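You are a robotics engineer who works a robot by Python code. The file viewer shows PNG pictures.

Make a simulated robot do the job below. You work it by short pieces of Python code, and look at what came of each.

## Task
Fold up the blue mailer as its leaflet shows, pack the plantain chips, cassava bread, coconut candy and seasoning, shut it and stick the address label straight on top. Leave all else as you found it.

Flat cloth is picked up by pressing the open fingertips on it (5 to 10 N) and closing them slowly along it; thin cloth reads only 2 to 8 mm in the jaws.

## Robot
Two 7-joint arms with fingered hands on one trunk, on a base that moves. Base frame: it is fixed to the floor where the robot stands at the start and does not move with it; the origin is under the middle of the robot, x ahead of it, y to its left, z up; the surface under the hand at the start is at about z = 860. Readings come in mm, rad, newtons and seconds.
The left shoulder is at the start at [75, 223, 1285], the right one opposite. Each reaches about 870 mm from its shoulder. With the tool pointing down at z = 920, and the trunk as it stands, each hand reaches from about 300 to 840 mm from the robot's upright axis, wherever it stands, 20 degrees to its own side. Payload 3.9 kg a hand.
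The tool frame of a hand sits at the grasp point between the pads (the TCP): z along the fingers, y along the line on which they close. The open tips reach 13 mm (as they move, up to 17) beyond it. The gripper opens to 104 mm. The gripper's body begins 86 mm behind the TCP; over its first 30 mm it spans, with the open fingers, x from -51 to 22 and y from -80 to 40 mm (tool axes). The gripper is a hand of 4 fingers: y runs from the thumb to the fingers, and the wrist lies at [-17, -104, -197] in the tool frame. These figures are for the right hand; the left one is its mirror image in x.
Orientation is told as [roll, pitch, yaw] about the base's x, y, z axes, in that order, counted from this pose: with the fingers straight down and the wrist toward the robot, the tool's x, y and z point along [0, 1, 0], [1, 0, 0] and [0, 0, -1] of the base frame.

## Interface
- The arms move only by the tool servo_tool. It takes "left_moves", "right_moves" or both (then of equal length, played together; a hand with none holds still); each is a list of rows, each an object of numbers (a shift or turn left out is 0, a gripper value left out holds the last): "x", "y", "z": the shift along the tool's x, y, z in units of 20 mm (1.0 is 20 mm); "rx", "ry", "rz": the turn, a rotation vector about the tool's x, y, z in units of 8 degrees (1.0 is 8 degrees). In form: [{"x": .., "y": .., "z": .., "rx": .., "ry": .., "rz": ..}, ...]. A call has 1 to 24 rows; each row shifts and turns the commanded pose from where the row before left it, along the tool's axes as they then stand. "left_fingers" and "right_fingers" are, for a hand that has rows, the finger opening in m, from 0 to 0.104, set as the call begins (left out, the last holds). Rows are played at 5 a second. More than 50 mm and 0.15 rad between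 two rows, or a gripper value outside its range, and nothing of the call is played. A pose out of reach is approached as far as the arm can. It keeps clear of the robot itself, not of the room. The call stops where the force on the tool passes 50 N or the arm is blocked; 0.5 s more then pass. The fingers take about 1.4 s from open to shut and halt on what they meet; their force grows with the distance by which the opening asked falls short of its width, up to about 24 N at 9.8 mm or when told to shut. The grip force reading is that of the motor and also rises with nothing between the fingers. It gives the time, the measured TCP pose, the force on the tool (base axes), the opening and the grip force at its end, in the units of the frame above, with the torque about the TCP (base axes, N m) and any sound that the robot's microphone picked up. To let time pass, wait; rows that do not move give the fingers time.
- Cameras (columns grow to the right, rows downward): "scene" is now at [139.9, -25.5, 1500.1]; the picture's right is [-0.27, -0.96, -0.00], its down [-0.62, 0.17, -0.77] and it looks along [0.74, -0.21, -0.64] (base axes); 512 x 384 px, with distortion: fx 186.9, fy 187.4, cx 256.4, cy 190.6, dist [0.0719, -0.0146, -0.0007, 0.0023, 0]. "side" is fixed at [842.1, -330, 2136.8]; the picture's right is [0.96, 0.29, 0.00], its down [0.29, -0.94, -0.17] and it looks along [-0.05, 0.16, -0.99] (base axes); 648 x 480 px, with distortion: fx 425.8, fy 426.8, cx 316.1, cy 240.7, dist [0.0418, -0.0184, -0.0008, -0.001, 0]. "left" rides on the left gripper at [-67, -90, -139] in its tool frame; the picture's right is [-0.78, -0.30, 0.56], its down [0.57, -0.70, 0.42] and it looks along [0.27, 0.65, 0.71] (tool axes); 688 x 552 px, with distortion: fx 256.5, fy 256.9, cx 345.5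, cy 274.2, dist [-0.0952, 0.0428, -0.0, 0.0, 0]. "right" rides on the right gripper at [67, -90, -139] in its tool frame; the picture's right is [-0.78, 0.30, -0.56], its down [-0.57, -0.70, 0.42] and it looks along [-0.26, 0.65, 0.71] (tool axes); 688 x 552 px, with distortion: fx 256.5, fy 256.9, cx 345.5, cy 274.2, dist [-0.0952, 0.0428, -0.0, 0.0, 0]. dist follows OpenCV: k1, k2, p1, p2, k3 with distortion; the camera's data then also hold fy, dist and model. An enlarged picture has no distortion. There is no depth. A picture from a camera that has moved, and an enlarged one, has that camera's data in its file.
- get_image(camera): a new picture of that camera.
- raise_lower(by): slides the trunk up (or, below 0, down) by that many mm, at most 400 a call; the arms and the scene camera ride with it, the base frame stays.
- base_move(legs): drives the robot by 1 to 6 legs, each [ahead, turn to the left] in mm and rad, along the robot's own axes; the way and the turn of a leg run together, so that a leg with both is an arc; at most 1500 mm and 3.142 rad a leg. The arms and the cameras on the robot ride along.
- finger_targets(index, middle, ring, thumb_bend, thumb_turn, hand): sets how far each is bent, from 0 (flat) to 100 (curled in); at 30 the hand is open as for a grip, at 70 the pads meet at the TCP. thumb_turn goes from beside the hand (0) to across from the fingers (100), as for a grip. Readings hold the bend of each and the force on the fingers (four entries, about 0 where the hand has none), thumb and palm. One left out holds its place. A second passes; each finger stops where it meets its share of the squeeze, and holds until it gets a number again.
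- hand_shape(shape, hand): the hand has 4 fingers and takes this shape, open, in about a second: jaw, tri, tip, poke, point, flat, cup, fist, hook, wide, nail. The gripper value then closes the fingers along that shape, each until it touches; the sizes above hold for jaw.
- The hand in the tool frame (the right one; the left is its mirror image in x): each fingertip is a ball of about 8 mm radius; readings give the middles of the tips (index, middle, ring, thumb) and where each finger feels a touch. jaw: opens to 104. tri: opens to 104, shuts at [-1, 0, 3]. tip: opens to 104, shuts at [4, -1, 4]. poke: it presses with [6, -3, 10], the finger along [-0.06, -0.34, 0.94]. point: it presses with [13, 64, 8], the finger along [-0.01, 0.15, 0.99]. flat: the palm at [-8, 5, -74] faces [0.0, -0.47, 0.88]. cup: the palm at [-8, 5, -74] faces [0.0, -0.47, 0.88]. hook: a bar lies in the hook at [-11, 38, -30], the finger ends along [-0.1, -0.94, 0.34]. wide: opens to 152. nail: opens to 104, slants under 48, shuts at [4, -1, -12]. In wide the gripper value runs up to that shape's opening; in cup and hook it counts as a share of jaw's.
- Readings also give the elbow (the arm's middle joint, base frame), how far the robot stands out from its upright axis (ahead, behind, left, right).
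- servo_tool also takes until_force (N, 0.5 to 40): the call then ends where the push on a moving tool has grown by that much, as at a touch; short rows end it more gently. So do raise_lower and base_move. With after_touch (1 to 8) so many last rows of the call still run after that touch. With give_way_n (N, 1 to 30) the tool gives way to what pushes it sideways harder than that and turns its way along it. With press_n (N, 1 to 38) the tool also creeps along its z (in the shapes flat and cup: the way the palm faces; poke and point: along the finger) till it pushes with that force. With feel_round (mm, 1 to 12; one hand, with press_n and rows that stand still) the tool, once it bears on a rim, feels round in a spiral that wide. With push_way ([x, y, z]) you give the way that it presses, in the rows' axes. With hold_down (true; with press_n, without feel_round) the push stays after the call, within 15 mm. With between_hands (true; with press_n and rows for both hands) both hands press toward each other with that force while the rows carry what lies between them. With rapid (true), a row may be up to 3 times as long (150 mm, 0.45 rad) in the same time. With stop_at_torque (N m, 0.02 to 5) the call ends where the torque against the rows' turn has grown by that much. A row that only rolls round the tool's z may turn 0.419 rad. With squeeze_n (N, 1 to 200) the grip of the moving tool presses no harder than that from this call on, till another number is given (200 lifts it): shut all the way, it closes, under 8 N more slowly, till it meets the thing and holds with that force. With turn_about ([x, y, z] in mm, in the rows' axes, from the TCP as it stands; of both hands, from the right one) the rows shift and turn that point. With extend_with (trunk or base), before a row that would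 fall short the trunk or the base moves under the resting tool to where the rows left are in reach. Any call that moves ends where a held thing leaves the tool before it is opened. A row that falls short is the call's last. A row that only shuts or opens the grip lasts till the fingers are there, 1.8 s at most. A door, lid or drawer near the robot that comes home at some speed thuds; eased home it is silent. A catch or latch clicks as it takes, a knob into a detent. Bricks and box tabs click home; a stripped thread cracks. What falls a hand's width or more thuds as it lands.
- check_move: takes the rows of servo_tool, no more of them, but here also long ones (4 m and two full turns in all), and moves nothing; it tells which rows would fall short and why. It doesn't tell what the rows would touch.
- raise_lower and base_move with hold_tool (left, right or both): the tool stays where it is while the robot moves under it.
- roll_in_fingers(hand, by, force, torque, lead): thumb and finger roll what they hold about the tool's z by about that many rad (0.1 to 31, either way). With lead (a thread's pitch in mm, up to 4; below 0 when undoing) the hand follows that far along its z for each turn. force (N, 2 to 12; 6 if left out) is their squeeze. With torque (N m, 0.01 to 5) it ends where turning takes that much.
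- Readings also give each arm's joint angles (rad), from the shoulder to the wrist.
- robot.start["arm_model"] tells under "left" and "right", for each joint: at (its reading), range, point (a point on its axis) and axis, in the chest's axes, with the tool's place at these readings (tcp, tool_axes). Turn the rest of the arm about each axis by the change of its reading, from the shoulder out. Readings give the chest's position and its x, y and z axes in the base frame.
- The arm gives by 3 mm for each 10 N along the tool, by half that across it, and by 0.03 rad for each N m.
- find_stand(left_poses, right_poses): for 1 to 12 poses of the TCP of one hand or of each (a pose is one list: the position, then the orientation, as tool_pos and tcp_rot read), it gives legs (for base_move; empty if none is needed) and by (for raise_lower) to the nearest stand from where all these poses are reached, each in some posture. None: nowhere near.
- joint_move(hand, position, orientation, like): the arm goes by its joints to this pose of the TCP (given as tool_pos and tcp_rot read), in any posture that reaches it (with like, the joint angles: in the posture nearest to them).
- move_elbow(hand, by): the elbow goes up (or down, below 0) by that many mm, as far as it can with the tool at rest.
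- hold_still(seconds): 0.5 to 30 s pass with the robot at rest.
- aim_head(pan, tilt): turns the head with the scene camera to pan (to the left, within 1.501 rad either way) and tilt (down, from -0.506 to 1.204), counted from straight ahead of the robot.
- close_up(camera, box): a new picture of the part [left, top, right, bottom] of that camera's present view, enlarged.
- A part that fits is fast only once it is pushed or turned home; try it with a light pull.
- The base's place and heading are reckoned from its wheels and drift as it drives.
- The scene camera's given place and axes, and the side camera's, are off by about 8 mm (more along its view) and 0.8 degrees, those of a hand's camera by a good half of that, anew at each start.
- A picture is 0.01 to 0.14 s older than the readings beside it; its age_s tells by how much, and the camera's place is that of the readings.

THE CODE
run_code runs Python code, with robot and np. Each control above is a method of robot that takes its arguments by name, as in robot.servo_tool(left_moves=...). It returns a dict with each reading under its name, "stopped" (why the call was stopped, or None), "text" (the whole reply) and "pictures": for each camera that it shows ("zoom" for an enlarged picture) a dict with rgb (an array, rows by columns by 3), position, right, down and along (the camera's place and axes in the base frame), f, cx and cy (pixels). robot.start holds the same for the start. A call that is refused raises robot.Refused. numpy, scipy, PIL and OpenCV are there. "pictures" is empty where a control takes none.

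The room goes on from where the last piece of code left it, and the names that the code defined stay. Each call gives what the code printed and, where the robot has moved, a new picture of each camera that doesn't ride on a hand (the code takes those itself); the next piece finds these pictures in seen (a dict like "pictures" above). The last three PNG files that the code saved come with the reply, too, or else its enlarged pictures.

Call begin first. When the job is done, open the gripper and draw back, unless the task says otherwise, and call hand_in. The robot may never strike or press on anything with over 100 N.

Request:
begin()

```text
The code runs in /workdir/runs/start0.
t: 0.0
left_tool_pos: [436.6, 34.9, 1086.8]
left_tcp_rot: [0.0, 0.001, -0.001]
left_wrist_force: [1.1, -0.4, 1.0]
left_wrist_torque: [-0.01, 0.0, 0.03]
left_gripper_width: 103.4
left_grasp_force: 0.0
left_shape: jaw
left_bend: [30.0, 30.0, 30.0, 30.0, 98.0]
left_finger forces: [0.0, 0.0, 0.1, 0.0, 0.0, 0.0]
left_fingertips: [[-12.1, 59.2, 3.0], [10.7, 60.6, 4.1], [35.5, 60.0, 0.5], [-0.8, -60.0, 1.1]]
left_joint angles: [0.262, -0.049, -0.71, 2.279, -0.353, -2.002, 0.581]
left_elbow: [166.9, 186.1, 1009.2]
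right_tool_pos: [443.9, -333.7, 1132.6]
right_tcp_rot: [0.0, -0.002, -0.001]
right_wrist_force: [0.5, -0.1, -0.2]
right_wrist_torque: [-0.03, 0.03, 0.0]
right_gripper_width: 103.8
right_grasp_force: 0.0
right_shape: jaw
right_bend: [30.0, 30.0, 30.0, 30.0, 98.0]
right_finger forces: [0.0, 0.1, 0.0, 0.0, 0.0, 0.0]
right_fingertips: [[12.0, 59.1, 2.9], [-10.9, 60.5, 3.9], [-34.3, 59.4, 0.9], [-0.4, -59.8, 1.1]]
right_joint angles: [0.017, 0.766, 0.281, 2.501, 0.801, -1.796, 0.468]
right_elbow: [103.8, -427.8, 1081.0]
trunk travel left (down, up): [-737.0, 203.0]
robot x, y, heading: [-1.6, -0.1, -0.003]
stands out: [522.0, 235.0, 287.0, 509.0]
chest position: [-0.1, -0.7, 1284.7]
chest axes: [[1.0, 0.0, -0.0001], [0.0, 1.0, 0.0001], [0.0001, -0.0001, 1.0]]
head pan, tilt: [-0.276, 0.695]
at 0 s; pictures: scene, side
```

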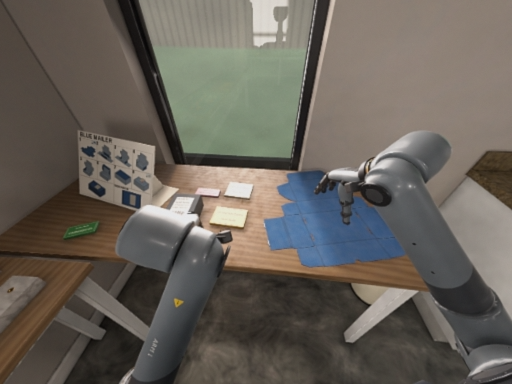

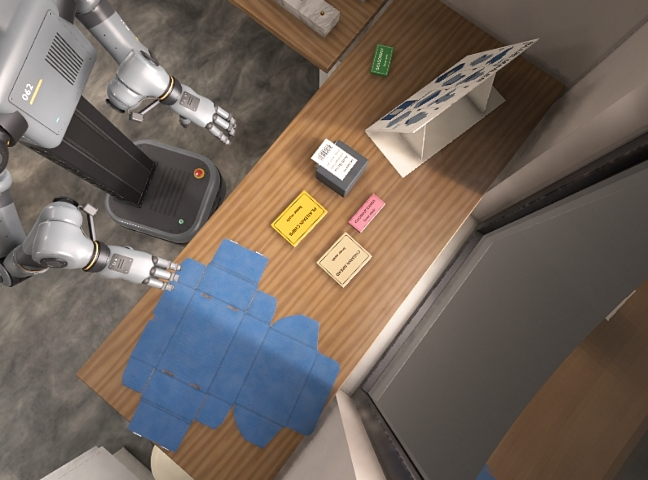

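```python
from PIL import Image
import cv2, json
def save(p,name):
    Image.fromarray(p['rgb']).save(name)
print(robot.start.keys())
r=robot.close_up(camera='scene',box=[70,120,170,215]); save(r['pictures']['zoom'],'a.png'); print(r['pictures']['zoom']['rgb'].shape)
r=robot.close_up(camera='side',box=[100,220,360,470]); save(r['pictures']['zoom'],'b.png')
r=robot.close_up(camera='side',box=[250,20,550,300]); save(r['pictures']['zoom'],'c.png')
print(r['text'])
print(robot.start['arm_model'])
```

```text
dict_keys(['stopped', 'text', 't', 'left_tool_pos', 'left_tcp_rot', 'left_wrist_force', 'left_wrist_torque', 'left_gripper_width', 'left_grasp_force', 'left_shape', 'left_bend', 'left_finger forces', 'left_fingertips', 'left_joint angles', 'left_elbow', 'right_tool_pos', 'right_tcp_rot', 'right_wrist_force', 'right_wrist_torque', 'right_gripper_width', 'right_grasp_force', 'right_shape', 'right_bend', 'right_finger forces', 'right_fingertips', 'right_joint angles', 'right_elbow', 'trunk travel left (down, up)', 'robot x, y, heading', 'stands out', 'chest position', 'chest axes', 'head pan, tilt', 'pictures', 'arm_model'])
(384, 512, 3)
1.74 times; it has an f, cx and cy of its own
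{'left': {'at': [0.26145, -0.04904, -0.71017, 2.27888, -0.35308, -2.00259, 0.58137], 'range': [[-1.15192, 2.96706], [-0.40143, 2.56563], [-2.56563, 2.56563], [0.03491, 2.51327], [-2.86234, 2.86234], [-2.00713, 2.00713], [-3.00197, 3.00197]], 'point': [[69.8, 153.7, 0.1], [75.1, 223.0, 0.7], [96.2, 217.9, -83.3], [165.5, 185.0, -273.0], [222.8, 115.6, -204.5], [331.9, 51.4, -0.9], [365.0, 51.4, -44.8]], 'axis': [[0.0, -0.9554, -0.2954], [0.966, -0.0763, 0.247], [-0.243, 0.0586, 0.9683], [-0.6968, -0.7049, -0.1322], [-0.3546, 0.4988, -0.7908], [-0.4383, -0.8358, -0.3307], [-0.6017, -0.0005, 0.7987]], 'slides': [False, False, False, False, False, False, False], 'tcp': [436.3, 34.7, -197.4], 'tool_axes': [[-0.0004, 1.0, 0.0003], [1.0, 0.0004, -0.0001], [-0.0001, 0.0003, -1.0]]}, 'right': {'at': [0.01728, 0.76603, 0.281, 2.50053, 0.80076, -1.79577, 0.46722], 'range': [[-1.15192, 2.96706], [-0.40143, 2.56563], [-2.56563, 2.56563], [0.03491, 2.51327], [-2.86234, 2.86234], [-2.00713, 2.00713], [-3.00197, 3.00197]], 'point': [[69.8, -153.4, 0.1], [70.2, -222.9, 0.1], [71.5, -283.0, -62.4], [103.3, -429.2, -202.0], [187.6, -398.3, -133.3], [339.7, -351.5, 46.1], [372.8, -351.5, 2.2]], 'axis': [[0.0, -0.9553, 0.2956], [-0.9998, -0.0051, -0.0167], [0.0156, -0.6934, -0.7204], [-0.2849, -0.6937, 0.6615], [0.5607, 0.4391, 0.702], [0.3597, -0.8928, 0.2712], [0.6019, 0.0, -0.7986]], 'slides': [False, False, False, False, False, False, False], 'tcp': [444.1, -334.7, -150.4], 'tool_axes': [[-0.0001, 1.0, -0.0001], [1.0, 0.0001, 0.0001], [0.0001, -0.0001, -1.0]]}}
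at 0 s; pictures: a.png, b.png, c.png
```

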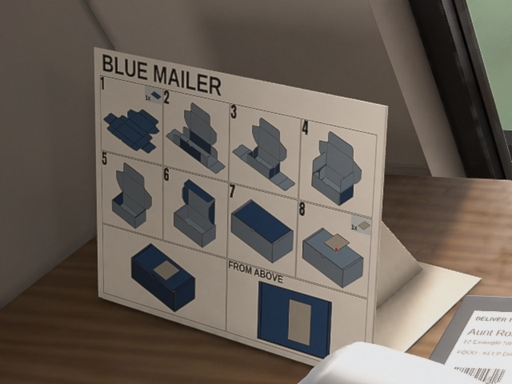

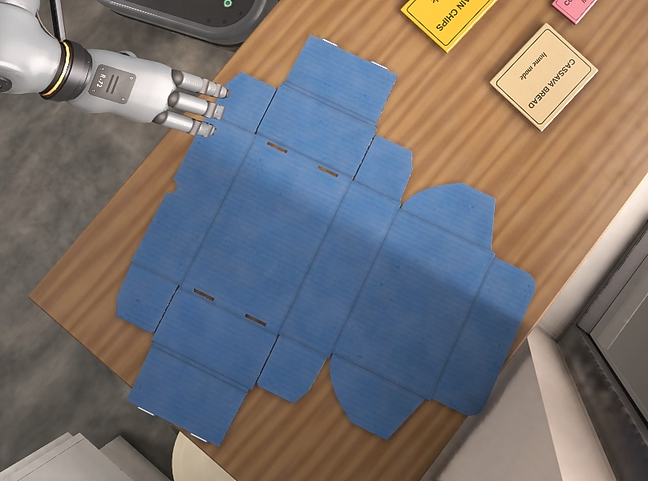

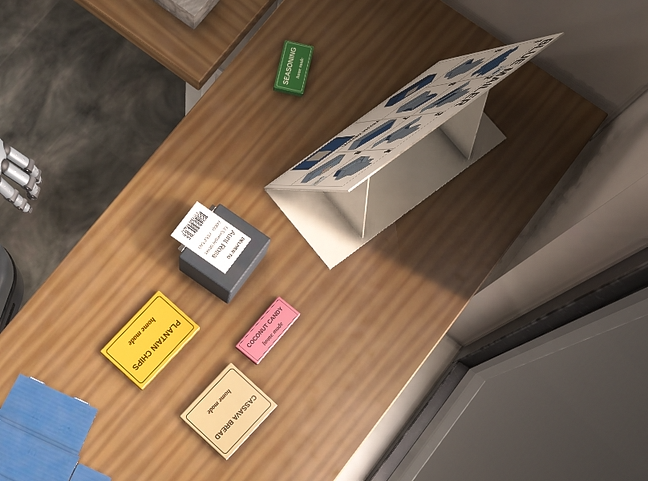

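```python
def zoom(cam,box,name,scale=2):
    r=robot.close_up(camera=cam,box=box); p=r['pictures']['zoom']
    im=Image.fromarray(p['rgb']); im=im.resize((int(im.width*scale),int(im.height*scale)),Image.LANCZOS); im.save(name); return p
zoom('scene',[78,135,122,170],'a.png')
zoom('scene',[112,142,158,180],'b.png')
zoom('scene',[78,155,122,200],'c.png')
```

```text
at 0 s; pictures: a.png, b.png, c.png
```

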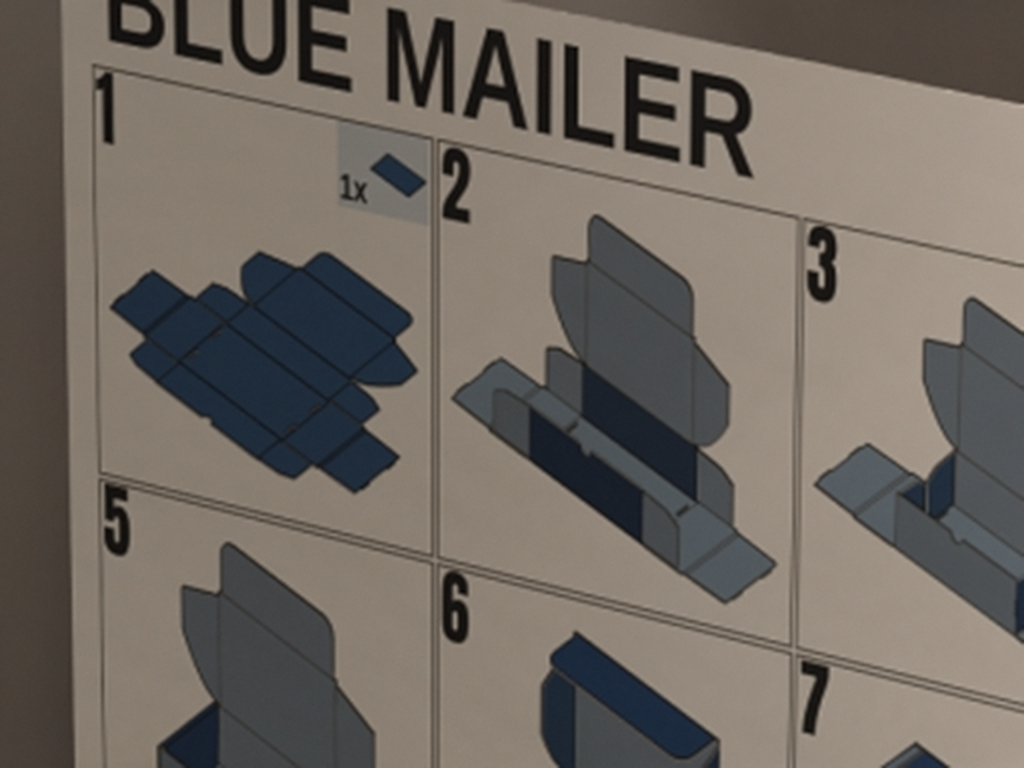

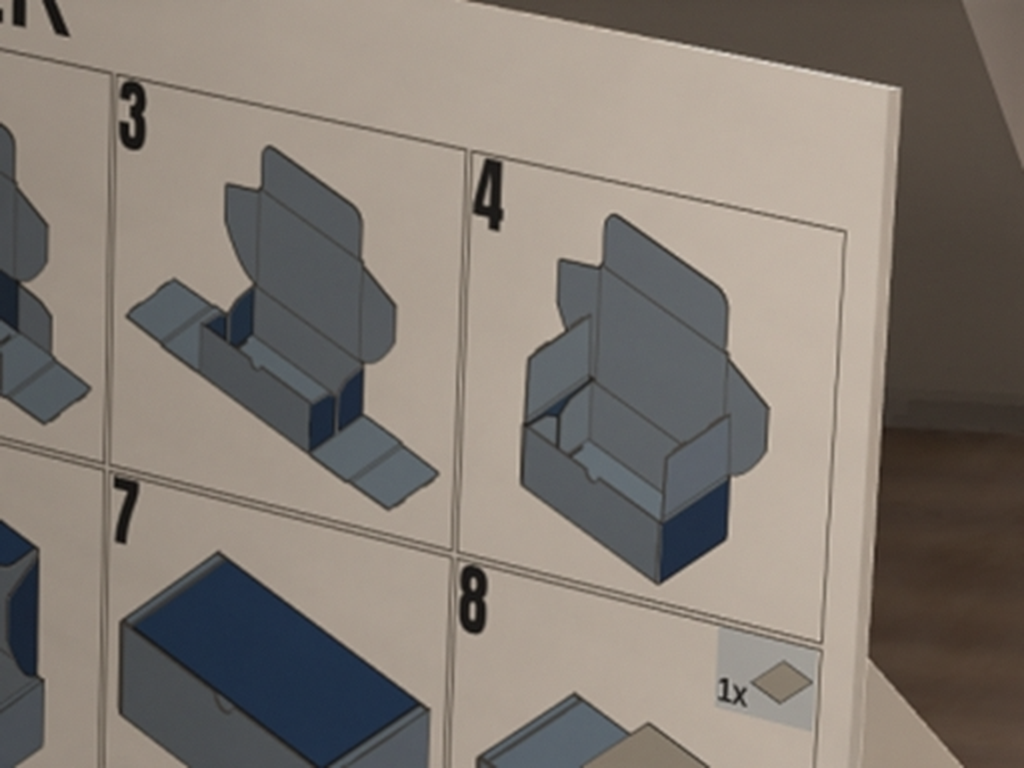

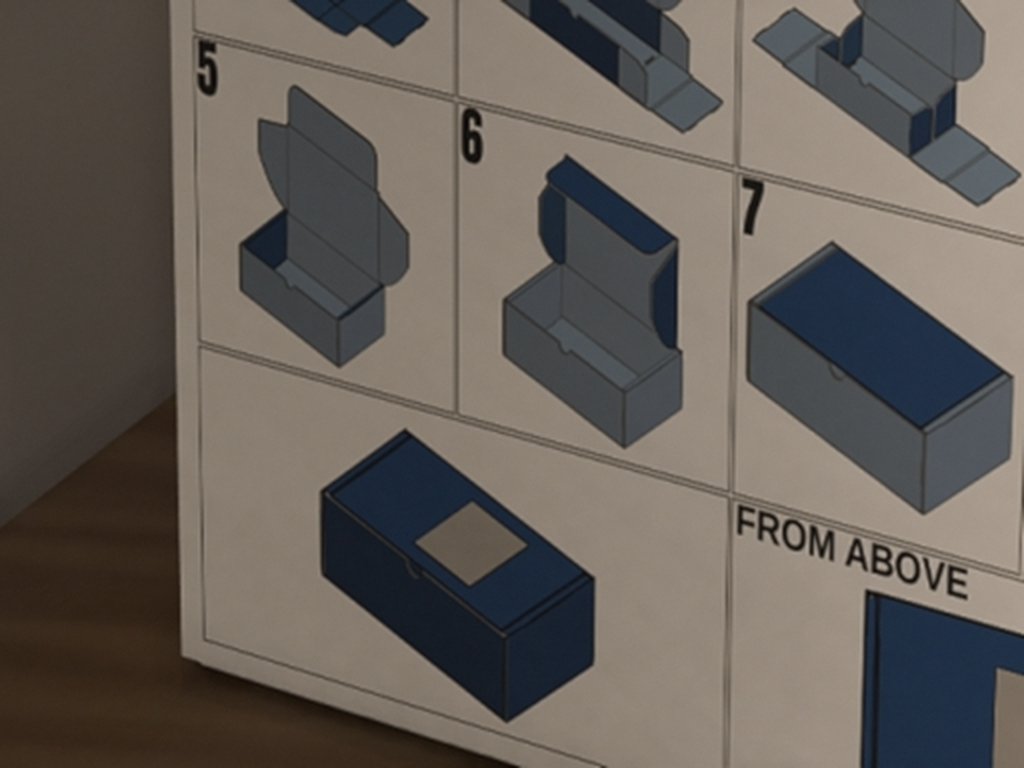

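```python
zoom('scene',[112,165,158,212],'a.png')
r=robot.get_image(camera='left'); save(r['pictures']['left'],'b.png'); print({k:v for k,v in r['pictures']['left'].items() if k!='rgb'})
r=robot.get_image(camera='right'); save(r['pictures']['right'],'c.png')
```

```text
{'position': array([ 347.3,  -32.9, 1225.2]), 'right': array([-0.2958, -0.7761, -0.557 ]), 'down': array([-0.7014,  0.5723, -0.4249]), 'along': array([ 0.6485,  0.2651, -0.7136]), 'f': 256.5, 'cx': 345.5, 'cy': 274.2, 'fy': 256.9, 'dist': array([-0.0952,  0.0428, -0.    ,  0.    ,  0.    ]), 'model': 'radial', 'age_s': 0.032}
at 0 s; pictures: a.png, b.png, c.png
```

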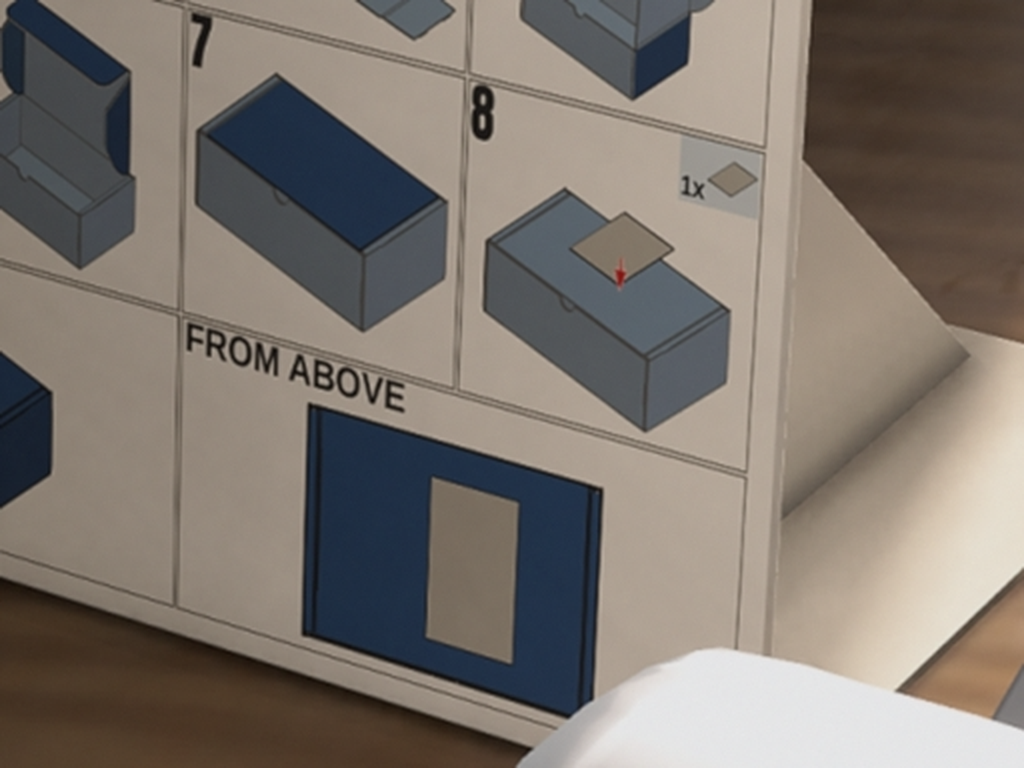

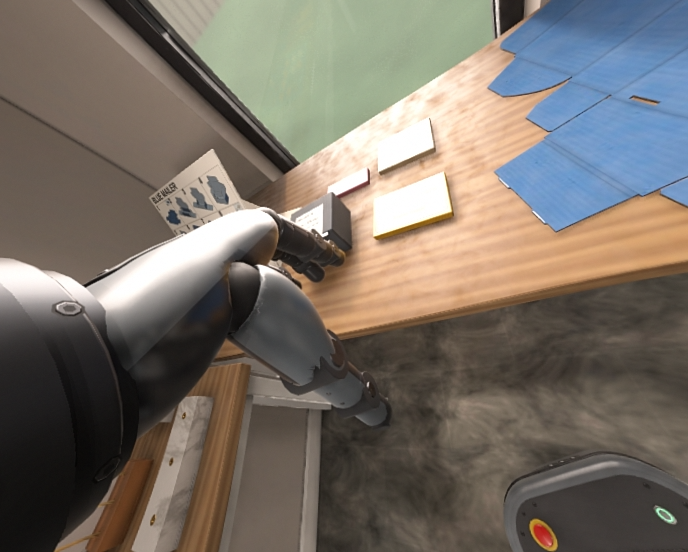

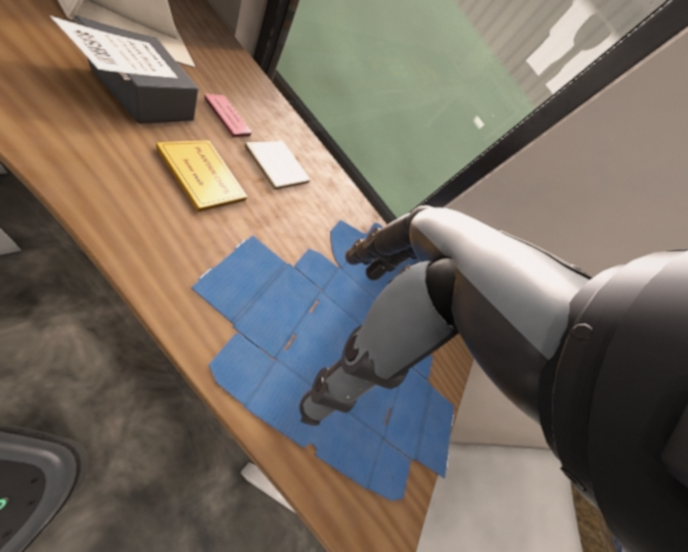

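```python
import os
from scipy.spatial.transform import Rotation as Rot
np.set_printoptions(precision=1,suppress=True,linewidth=150)
def camK(p):
    K=np.array([[p['f'],0,p['cx']],[0,p.get('fy',p['f']),p['cy']],[0,0,1.]])
    d=np.array(p.get('dist',np.zeros(5)),float)
    R=np.array([p['right'],p['down'],p['along']],float)
    return K,d,R,np.array(p['position'],float)
def proj(p,P):
    K,d,R,c=camK(p); P=np.asarray(P,float); sh=P.shape[:-1]
    q=(P.reshape(-1,3)-c)@R.T
    x=q[:,0]/q[:,2]; y=q[:,1]/q[:,2]; r2=x*x+y*y
    k1,k2,p1,p2,k3=d
    f=1+k1*r2+k2*r2**2+k3*r2**3
    xd=x*f+2*p1*x*y+p2*(r2+2*x*x); yd=y*f+p1*(r2+2*y*y)+2*p2*x*y
    uv=np.stack([K[0,0]*xd+K[0,2],K[1,1]*yd+K[1,2]],-1)
    uv[(q[:,2]<=0)|(r2>4)]=-1e4
    return uv.reshape(sh+(2,))
def ray(p,uv):
    K,d,R,c=camK(p)
    n=cv2.undistortPointsIter(np.array(uv,float).reshape(-1,1,2),K,d,None,None,(3,50,1e-9)).reshape(-1,2)
    v=np.c_[n,np.ones(len(n))]@R
    return c,v/np.linalg.norm(v,axis=1,keepdims=True)
def onz(p,uv,z):
    c,v=ray(p,uv); t=(z-c[2])/v[:,2]; return c+v*t[:,None]
def tri(obs):
    A=np.zeros((3,3));b=np.zeros(3)
    for p,uv in obs:
        c,v=ray(p,[uv]); v=v[0]; M=np.eye(3)-np.outer(v,v); A+=M;b+=M@c
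    X=np.linalg.solve(A,b)
    return X,[round(float(np.linalg.norm(proj(p,X)-uv)),1) for p,uv in obs]
def ortho(p,x0,x1,y0,y1,z,s=2,name=None,grid=50):
    # image up = +x, image left = +y
    xs=np.arange(x1,x0,-1/s); ys=np.arange(y1,y0,-1/s)
    X,Y=np.meshgrid(xs,ys,indexing='ij')
    uv=proj(p,np.stack([X,Y,np.full_like(X,z)],-1)).astype(np.float32)
    im=cv2.remap(p['rgb'],uv[...,0],uv[...,1],cv2.INTER_CUBIC)
    if grid:
        for x in np.arange(np.ceil(x0/grid)*grid,x1,grid):
            r=int(round((x1-x)*s)); cv2.line(im,(0,r),(12,r),(255,255,0),1); cv2.putText(im,str(int(x)),(14,r+4),0,0.4,(255,255,0),1)
            for y in np.arange(np.ceil(y0/grid)*grid,y1,grid):
                cv2.drawMarker(im,(int(round((y1-y)*s)),r),(255,255,0),cv2.MARKER_CROSS,5,1)
        for y in np.arange(np.ceil(y0/grid)*grid,y1,grid):
            c=int(round((y1-y)*s)); cv2.putText(im,str(int(y)),(c-14,12),0,0.4,(255,255,0),1)
    if name: Image.fromarray(im).save(name)
    return im
def pic(cam): return robot.get_image(camera=cam)['pictures'][cam]
def cu(cam,box): return robot.close_up(camera=cam,box=box)['pictures']['zoom']
ps=cu('side',[70,220,360,470])
ortho(ps,380,980,-720,-80,860,2,'a.png')
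ortho(pic('side'),350,1050,-750,750,860,1,'b.png',100)
pr=pic('right')
ortho(pr,380,980,-720,-80,860,2,'c.png')
```

```text
at 0 s; pictures: a.png, b.png, c.png
```

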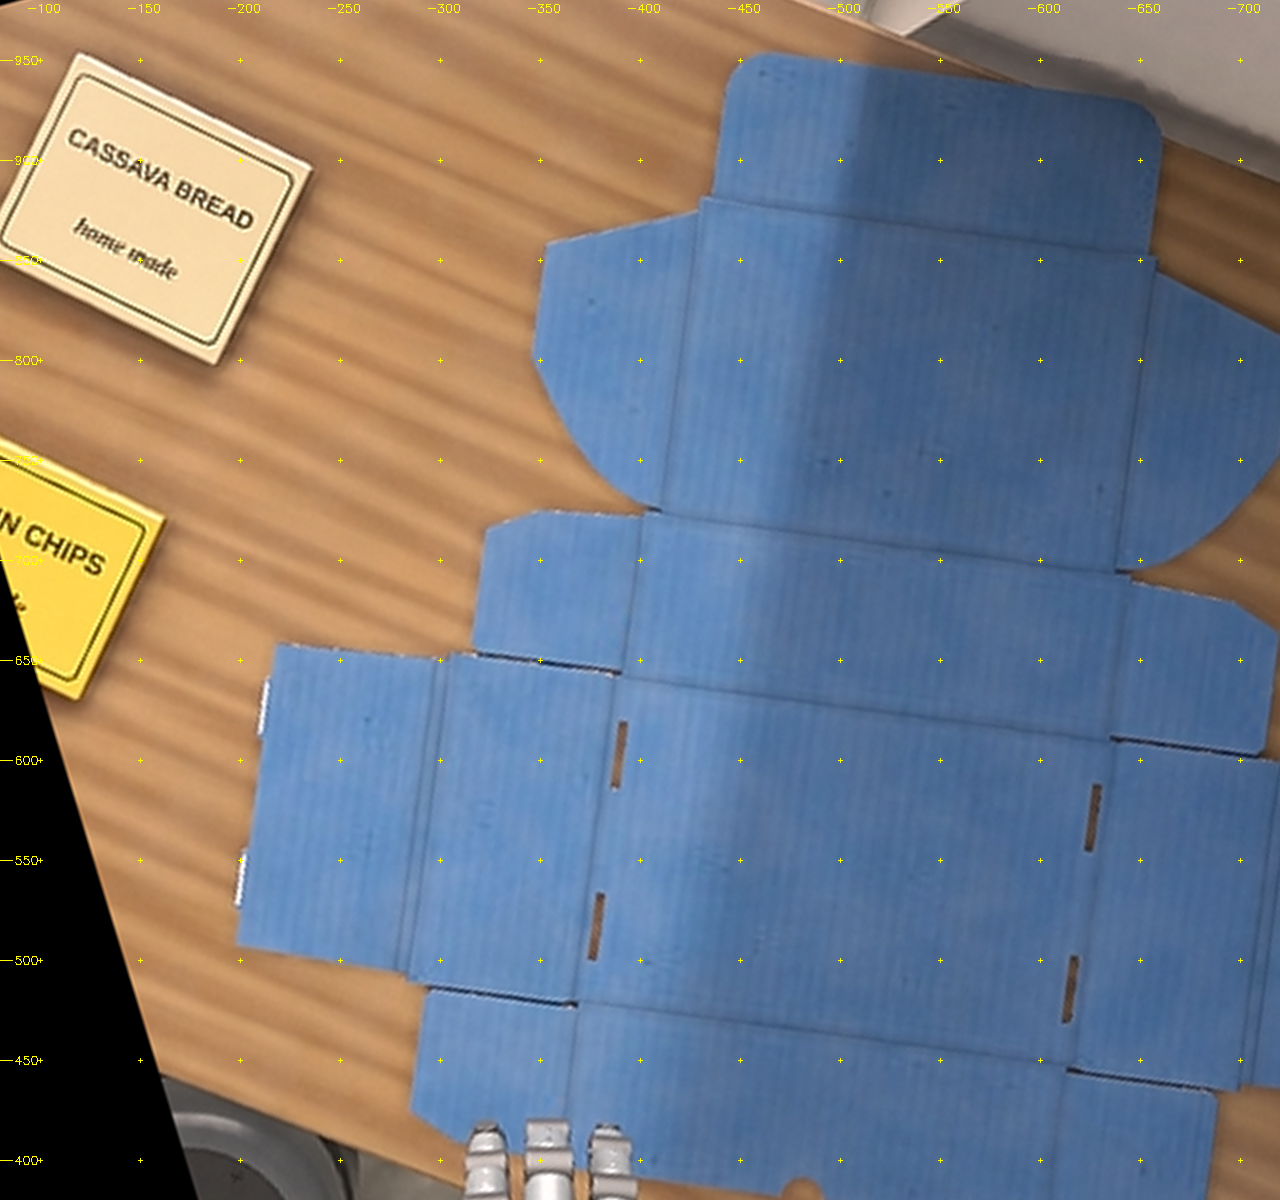

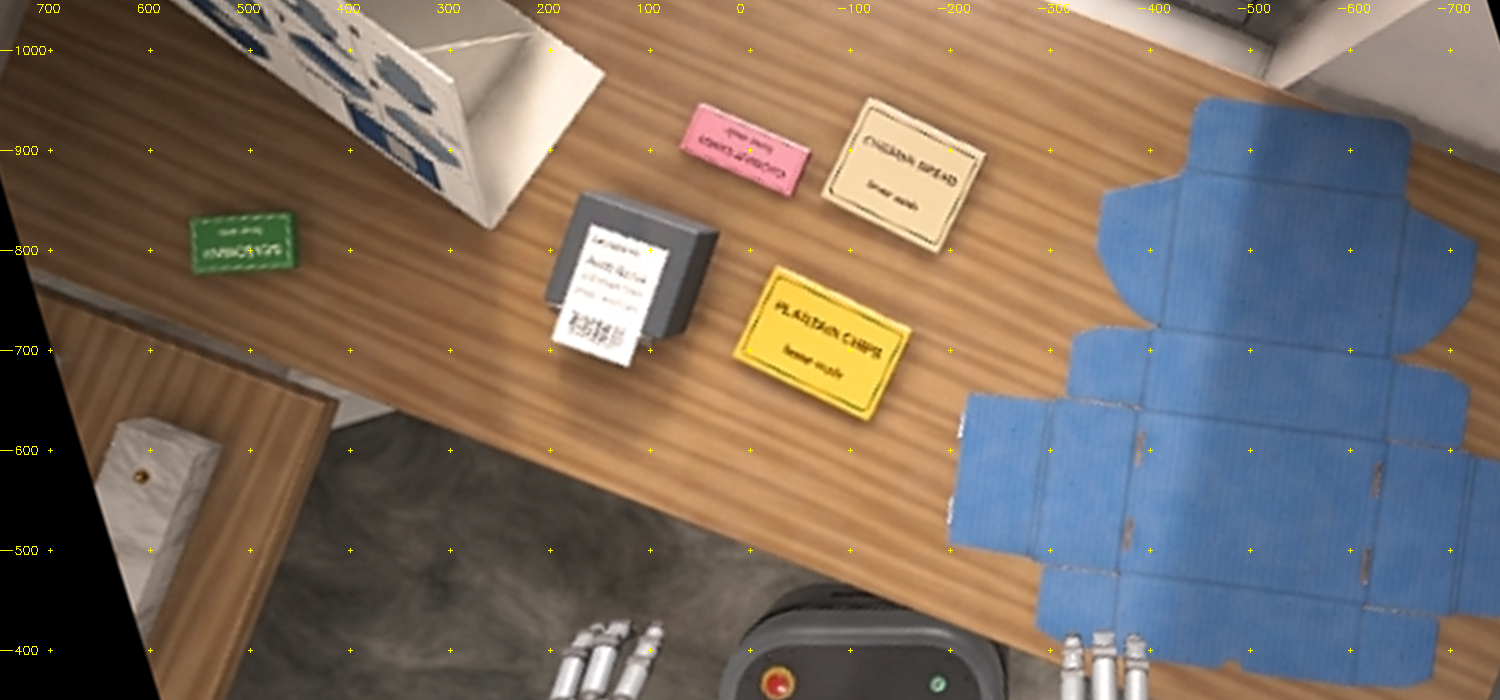

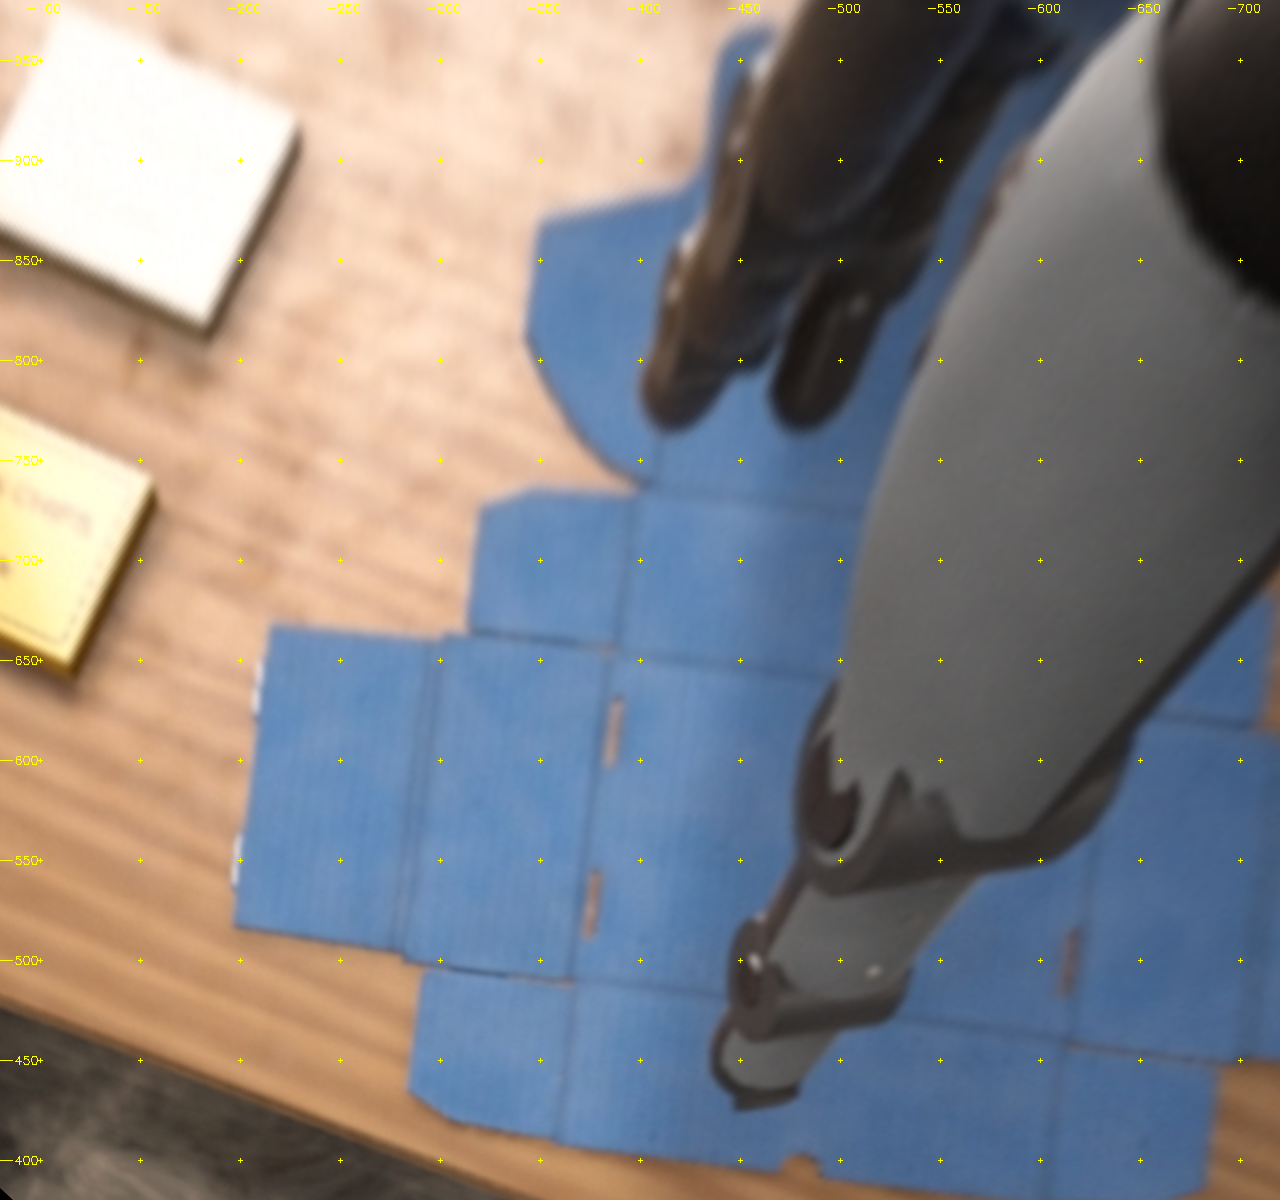

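```python
p=pic('side'); side0=p
ortho(p,0,1400,-1100,900,860,0.7,'a.png',100)
r=robot.aim_head(pan=-0.9,tilt=0.9); 
p=pic('scene'); Image.fromarray(p['rgb']).resize((1024,768),Image.LANCZOS).save('b.png')
r=robot.aim_head(pan=0.6,tilt=0.9); 
p=pic('scene'); Image.fromarray(p['rgb']).resize((1024,768),Image.LANCZOS).save('c.png')
r=robot.aim_head(pan=-0.3,tilt=0.8); print(r['text'])
```

```text
t: 5.0
left_tool_pos: [436.6, 34.8, 1086.8]
left_tcp_rot: [0.0, 0.001, -0.001]
left_wrist_force: [0.2, 0.3, 0.1]
left_wrist_torque: [0.03, -0.01, -0.02]
left_gripper_width: 103.4
left_grasp_force: 0.1
left_shape: jaw
left_bend: [30.0, 30.0, 30.0, 30.0, 98.0]
left_finger forces: [0.0, 0.1, 0.1, 0.0, 0.0, 0.0]
left_fingertips: [[-12.1, 59.2, 3.0], [10.7, 60.6, 4.1], [35.5, 60.0, 0.5], [-0.8, -60.0, 1.1]]
left_joint angles: [0.262, -0.049, -0.71, 2.279, -0.353, -2.002, 0.581]
left_elbow: [166.9, 186.1, 1009.2]
right_tool_pos: [443.9, -333.7, 1132.6]
right_tcp_rot: [0.0, -0.002, -0.001]
right_wrist_force: [-0.1, 0.6, -0.5]
right_wrist_torque: [0.01, -0.02, 0.02]
right_gripper_width: 103.8
right_grasp_force: 0.1
right_shape: jaw
right_bend: [30.0, 30.0, 30.0, 30.0, 98.0]
right_finger forces: [0.1, 0.1, 0.1, 0.1, 0.1, 0.1]
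right_fingertips: [[12.0, 59.1, 2.9], [-10.9, 60.5, 3.9], [-34.3, 59.4, 0.9], [-0.4, -59.8, 1.1]]
right_joint angles: [0.017, 0.766, 0.281, 2.501, 0.801, -1.796, 0.468]
right_elbow: [103.8, -427.8, 1081.0]
trunk travel left (down, up): [-737.0, 203.0]
robot x, y, heading: [-1.6, -0.1, -0.003]
stands out: [522.0, 235.0, 287.0, 509.0]
chest position: [-0.2, -0.7, 1284.7]
chest axes: [[1.0, 0.0, -0.0001], [0.0, 1.0, 0.0001], [0.0001, -0.0001, 1.0]]
head pan, tilt: [-0.302, 0.798]
at 5 s; pictures: scene, side, a.png, b.png, c.png
```

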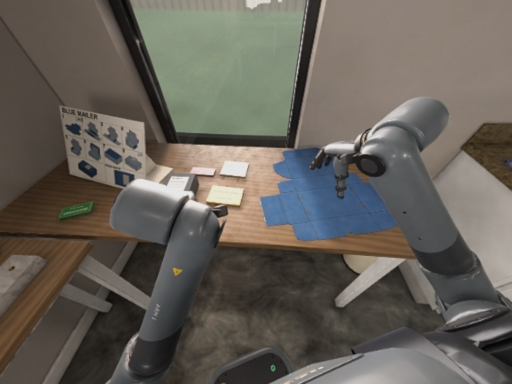

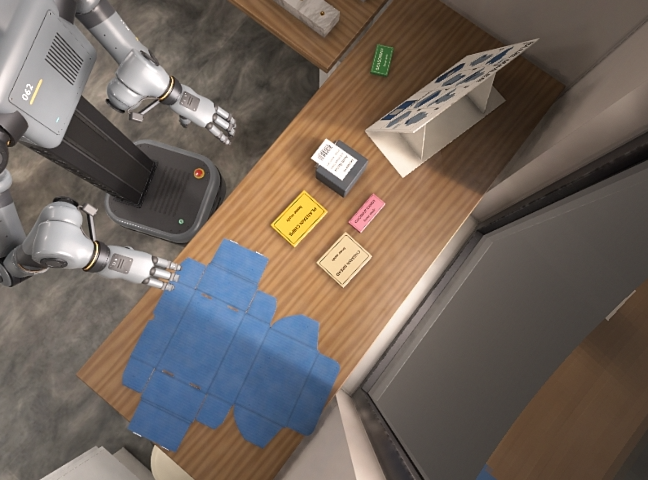

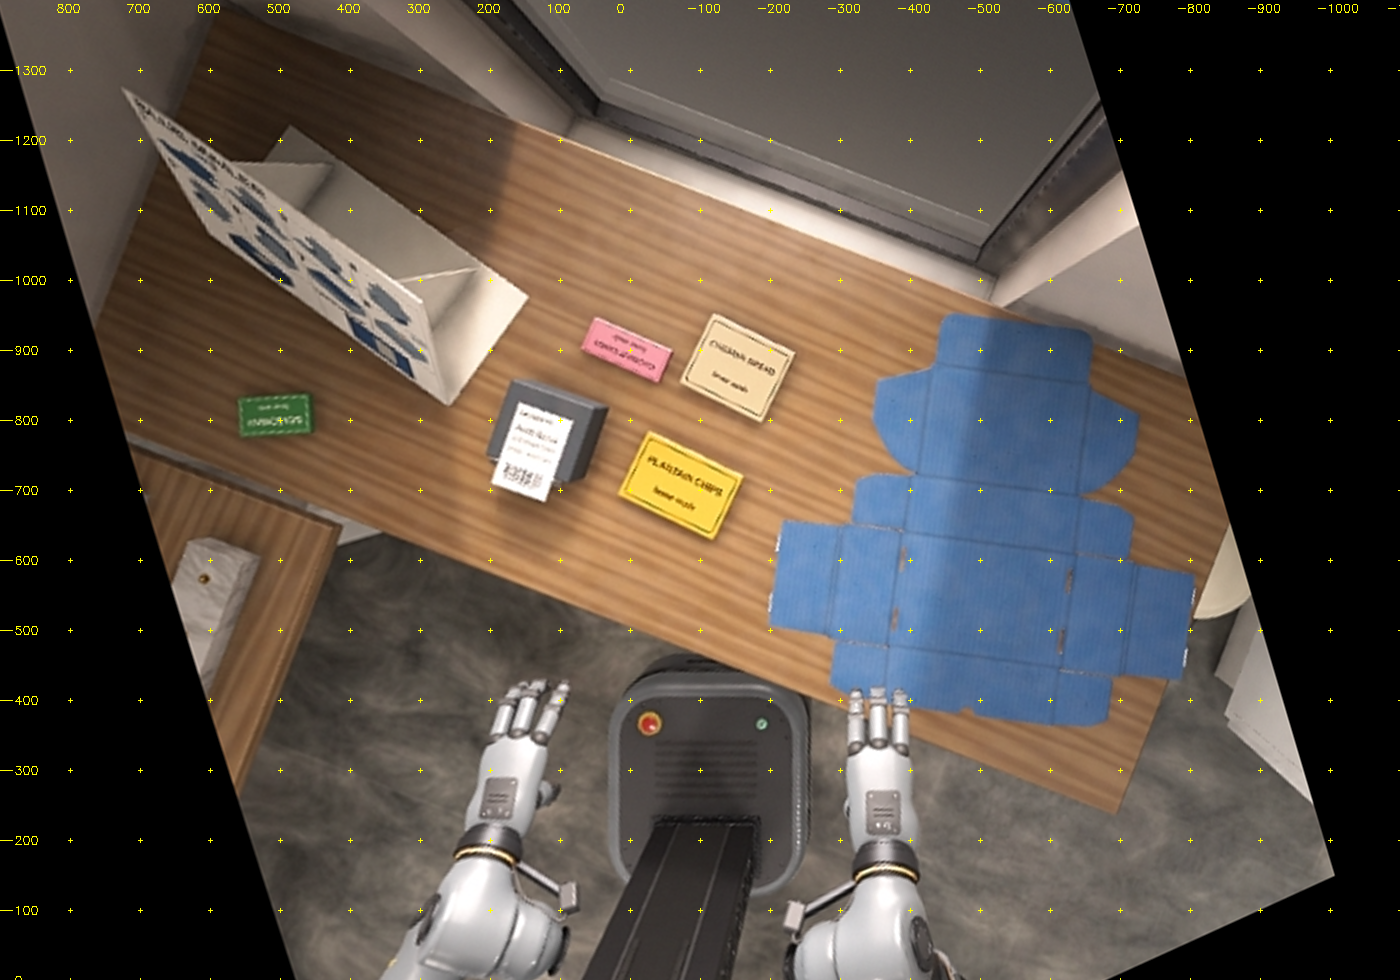

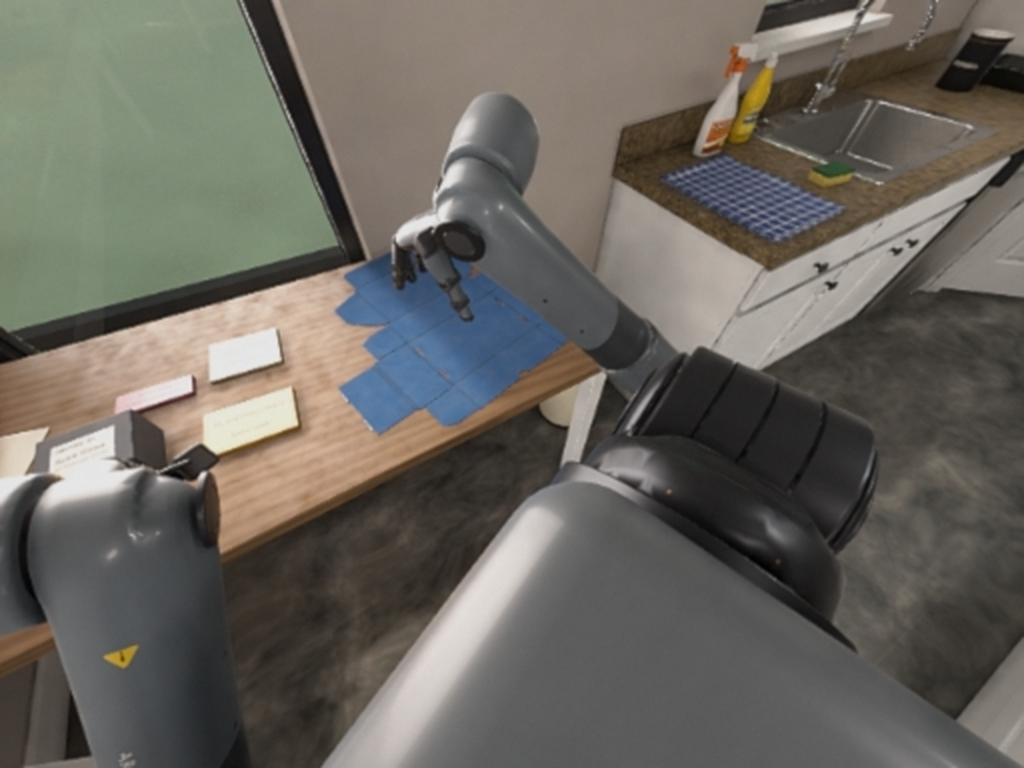

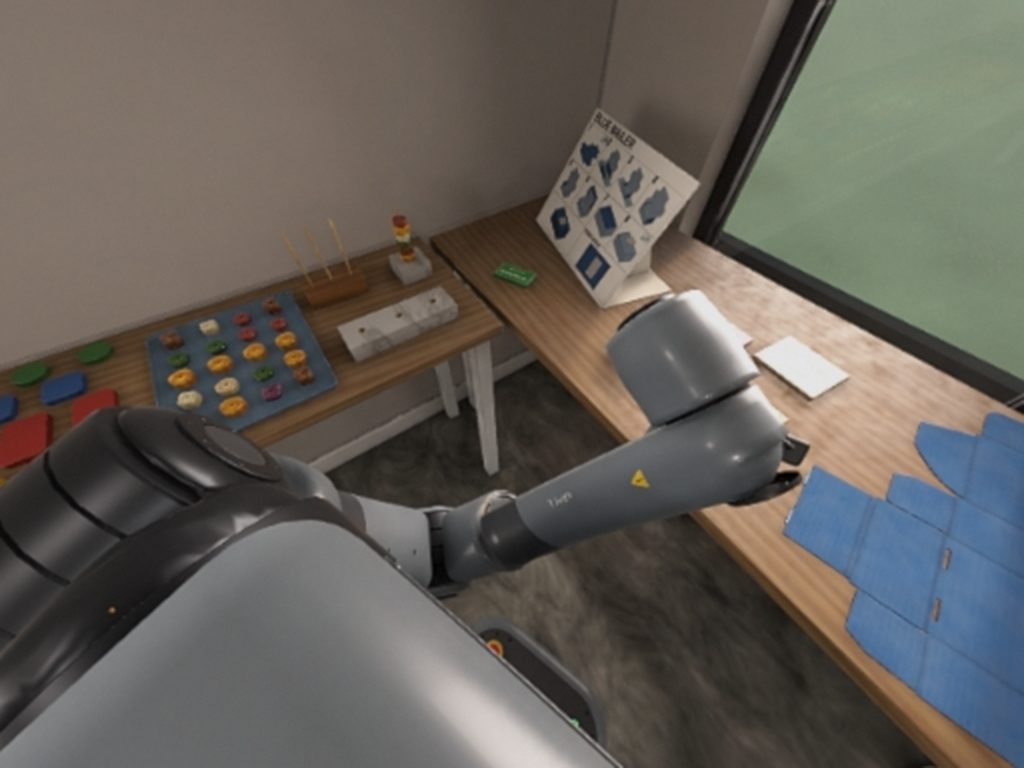

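```python
R0=np.array([[0,1,0],[1,0,0],[0,0,-1.]]).T
def Rz(d): return Rot.from_euler('z',d,degrees=True).as_matrix()
def Ry(d): return Rot.from_euler('y',d,degrees=True).as_matrix()
def Rx(d): return Rot.from_euler('x',d,degrees=True).as_matrix()
def rpy2R(e): return Rot.from_euler('xyz',e).as_matrix()@R0
def R2rpy(R): return Rot.from_matrix(R@R0.T).as_euler('xyz')
S={}
def upd(r):
    for k,v in r.items():
        if k not in('pictures',): S[k]=v
    return r
upd(r)
def pose(h): return np.array(S[h+'_tool_pos'],float),rpy2R(S[h+'_tcp_rot'])
r=upd(robot.base_move(legs=[[0,-1.25],[305,0],[0,1.25-0.363]])); print(r['text'])
r=upd(robot.aim_head(pan=0,tilt=0.95))
```

```text
t: 12.7
left_tool_pos: [519.5, -416.8, 1086.9]
left_tcp_rot: [0.002, -0.001, -0.37]
left_wrist_force: [0.0, 0.1, -0.7]
left_wrist_torque: [0.0, 0.05, -0.05]
left_gripper_width: 103.4
left_grasp_force: 0.1
left_shape: jaw
left_bend: [30.0, 30.0, 30.0, 30.0, 98.0]
left_finger forces: [0.0, 0.0, 0.0, 0.0, 0.1, 0.1]
left_fingertips: [[-12.1, 59.2, 3.0], [10.7, 60.6, 4.1], [35.5, 60.0, 0.5], [-0.8, -60.0, 1.1]]
left_joint angles: [0.262, -0.049, -0.71, 2.279, -0.354, -2.004, 0.581]
left_elbow: [322.5, -179.3, 1010.7]
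right_tool_pos: [393.1, -763.5, 1133.9]
right_tcp_rot: [0.001, 0.0, -0.369]
right_wrist_force: [-0.1, 0.4, 0.4]
right_wrist_torque: [-0.02, -0.01, -0.01]
right_gripper_width: 103.8
right_grasp_force: 0.2
right_shape: jaw
right_bend: [30.0, 30.0, 30.0, 30.0, 98.0]
right_finger forces: [0.0, 0.0, 0.0, 0.1, 0.1, 0.0]
right_fingertips: [[12.0, 59.1, 2.9], [-10.9, 60.5, 3.9], [-35.2, 60.2, 0.0], [-0.4, -59.8, 1.1]]
right_joint angles: [0.014, 0.766, 0.283, 2.501, 0.801, -1.796, 0.466]
right_elbow: [40.3, -727.5, 1082.2]
trunk travel left (down, up): [-737.0, 203.0]
robot x, y, heading: [98.3, -289.5, -0.371]
stands out: [521.0, 238.0, 287.0, 509.0]
chest position: [100.6, -290.5, 1283.7]
chest axes: [[0.9323, -0.3618, 0.0], [0.3618, 0.9323, 0.0003], [-0.0001, -0.0002, 1.0]]
head pan, tilt: [-0.302, 0.798]
at 14 s; pictures: scene, side
```

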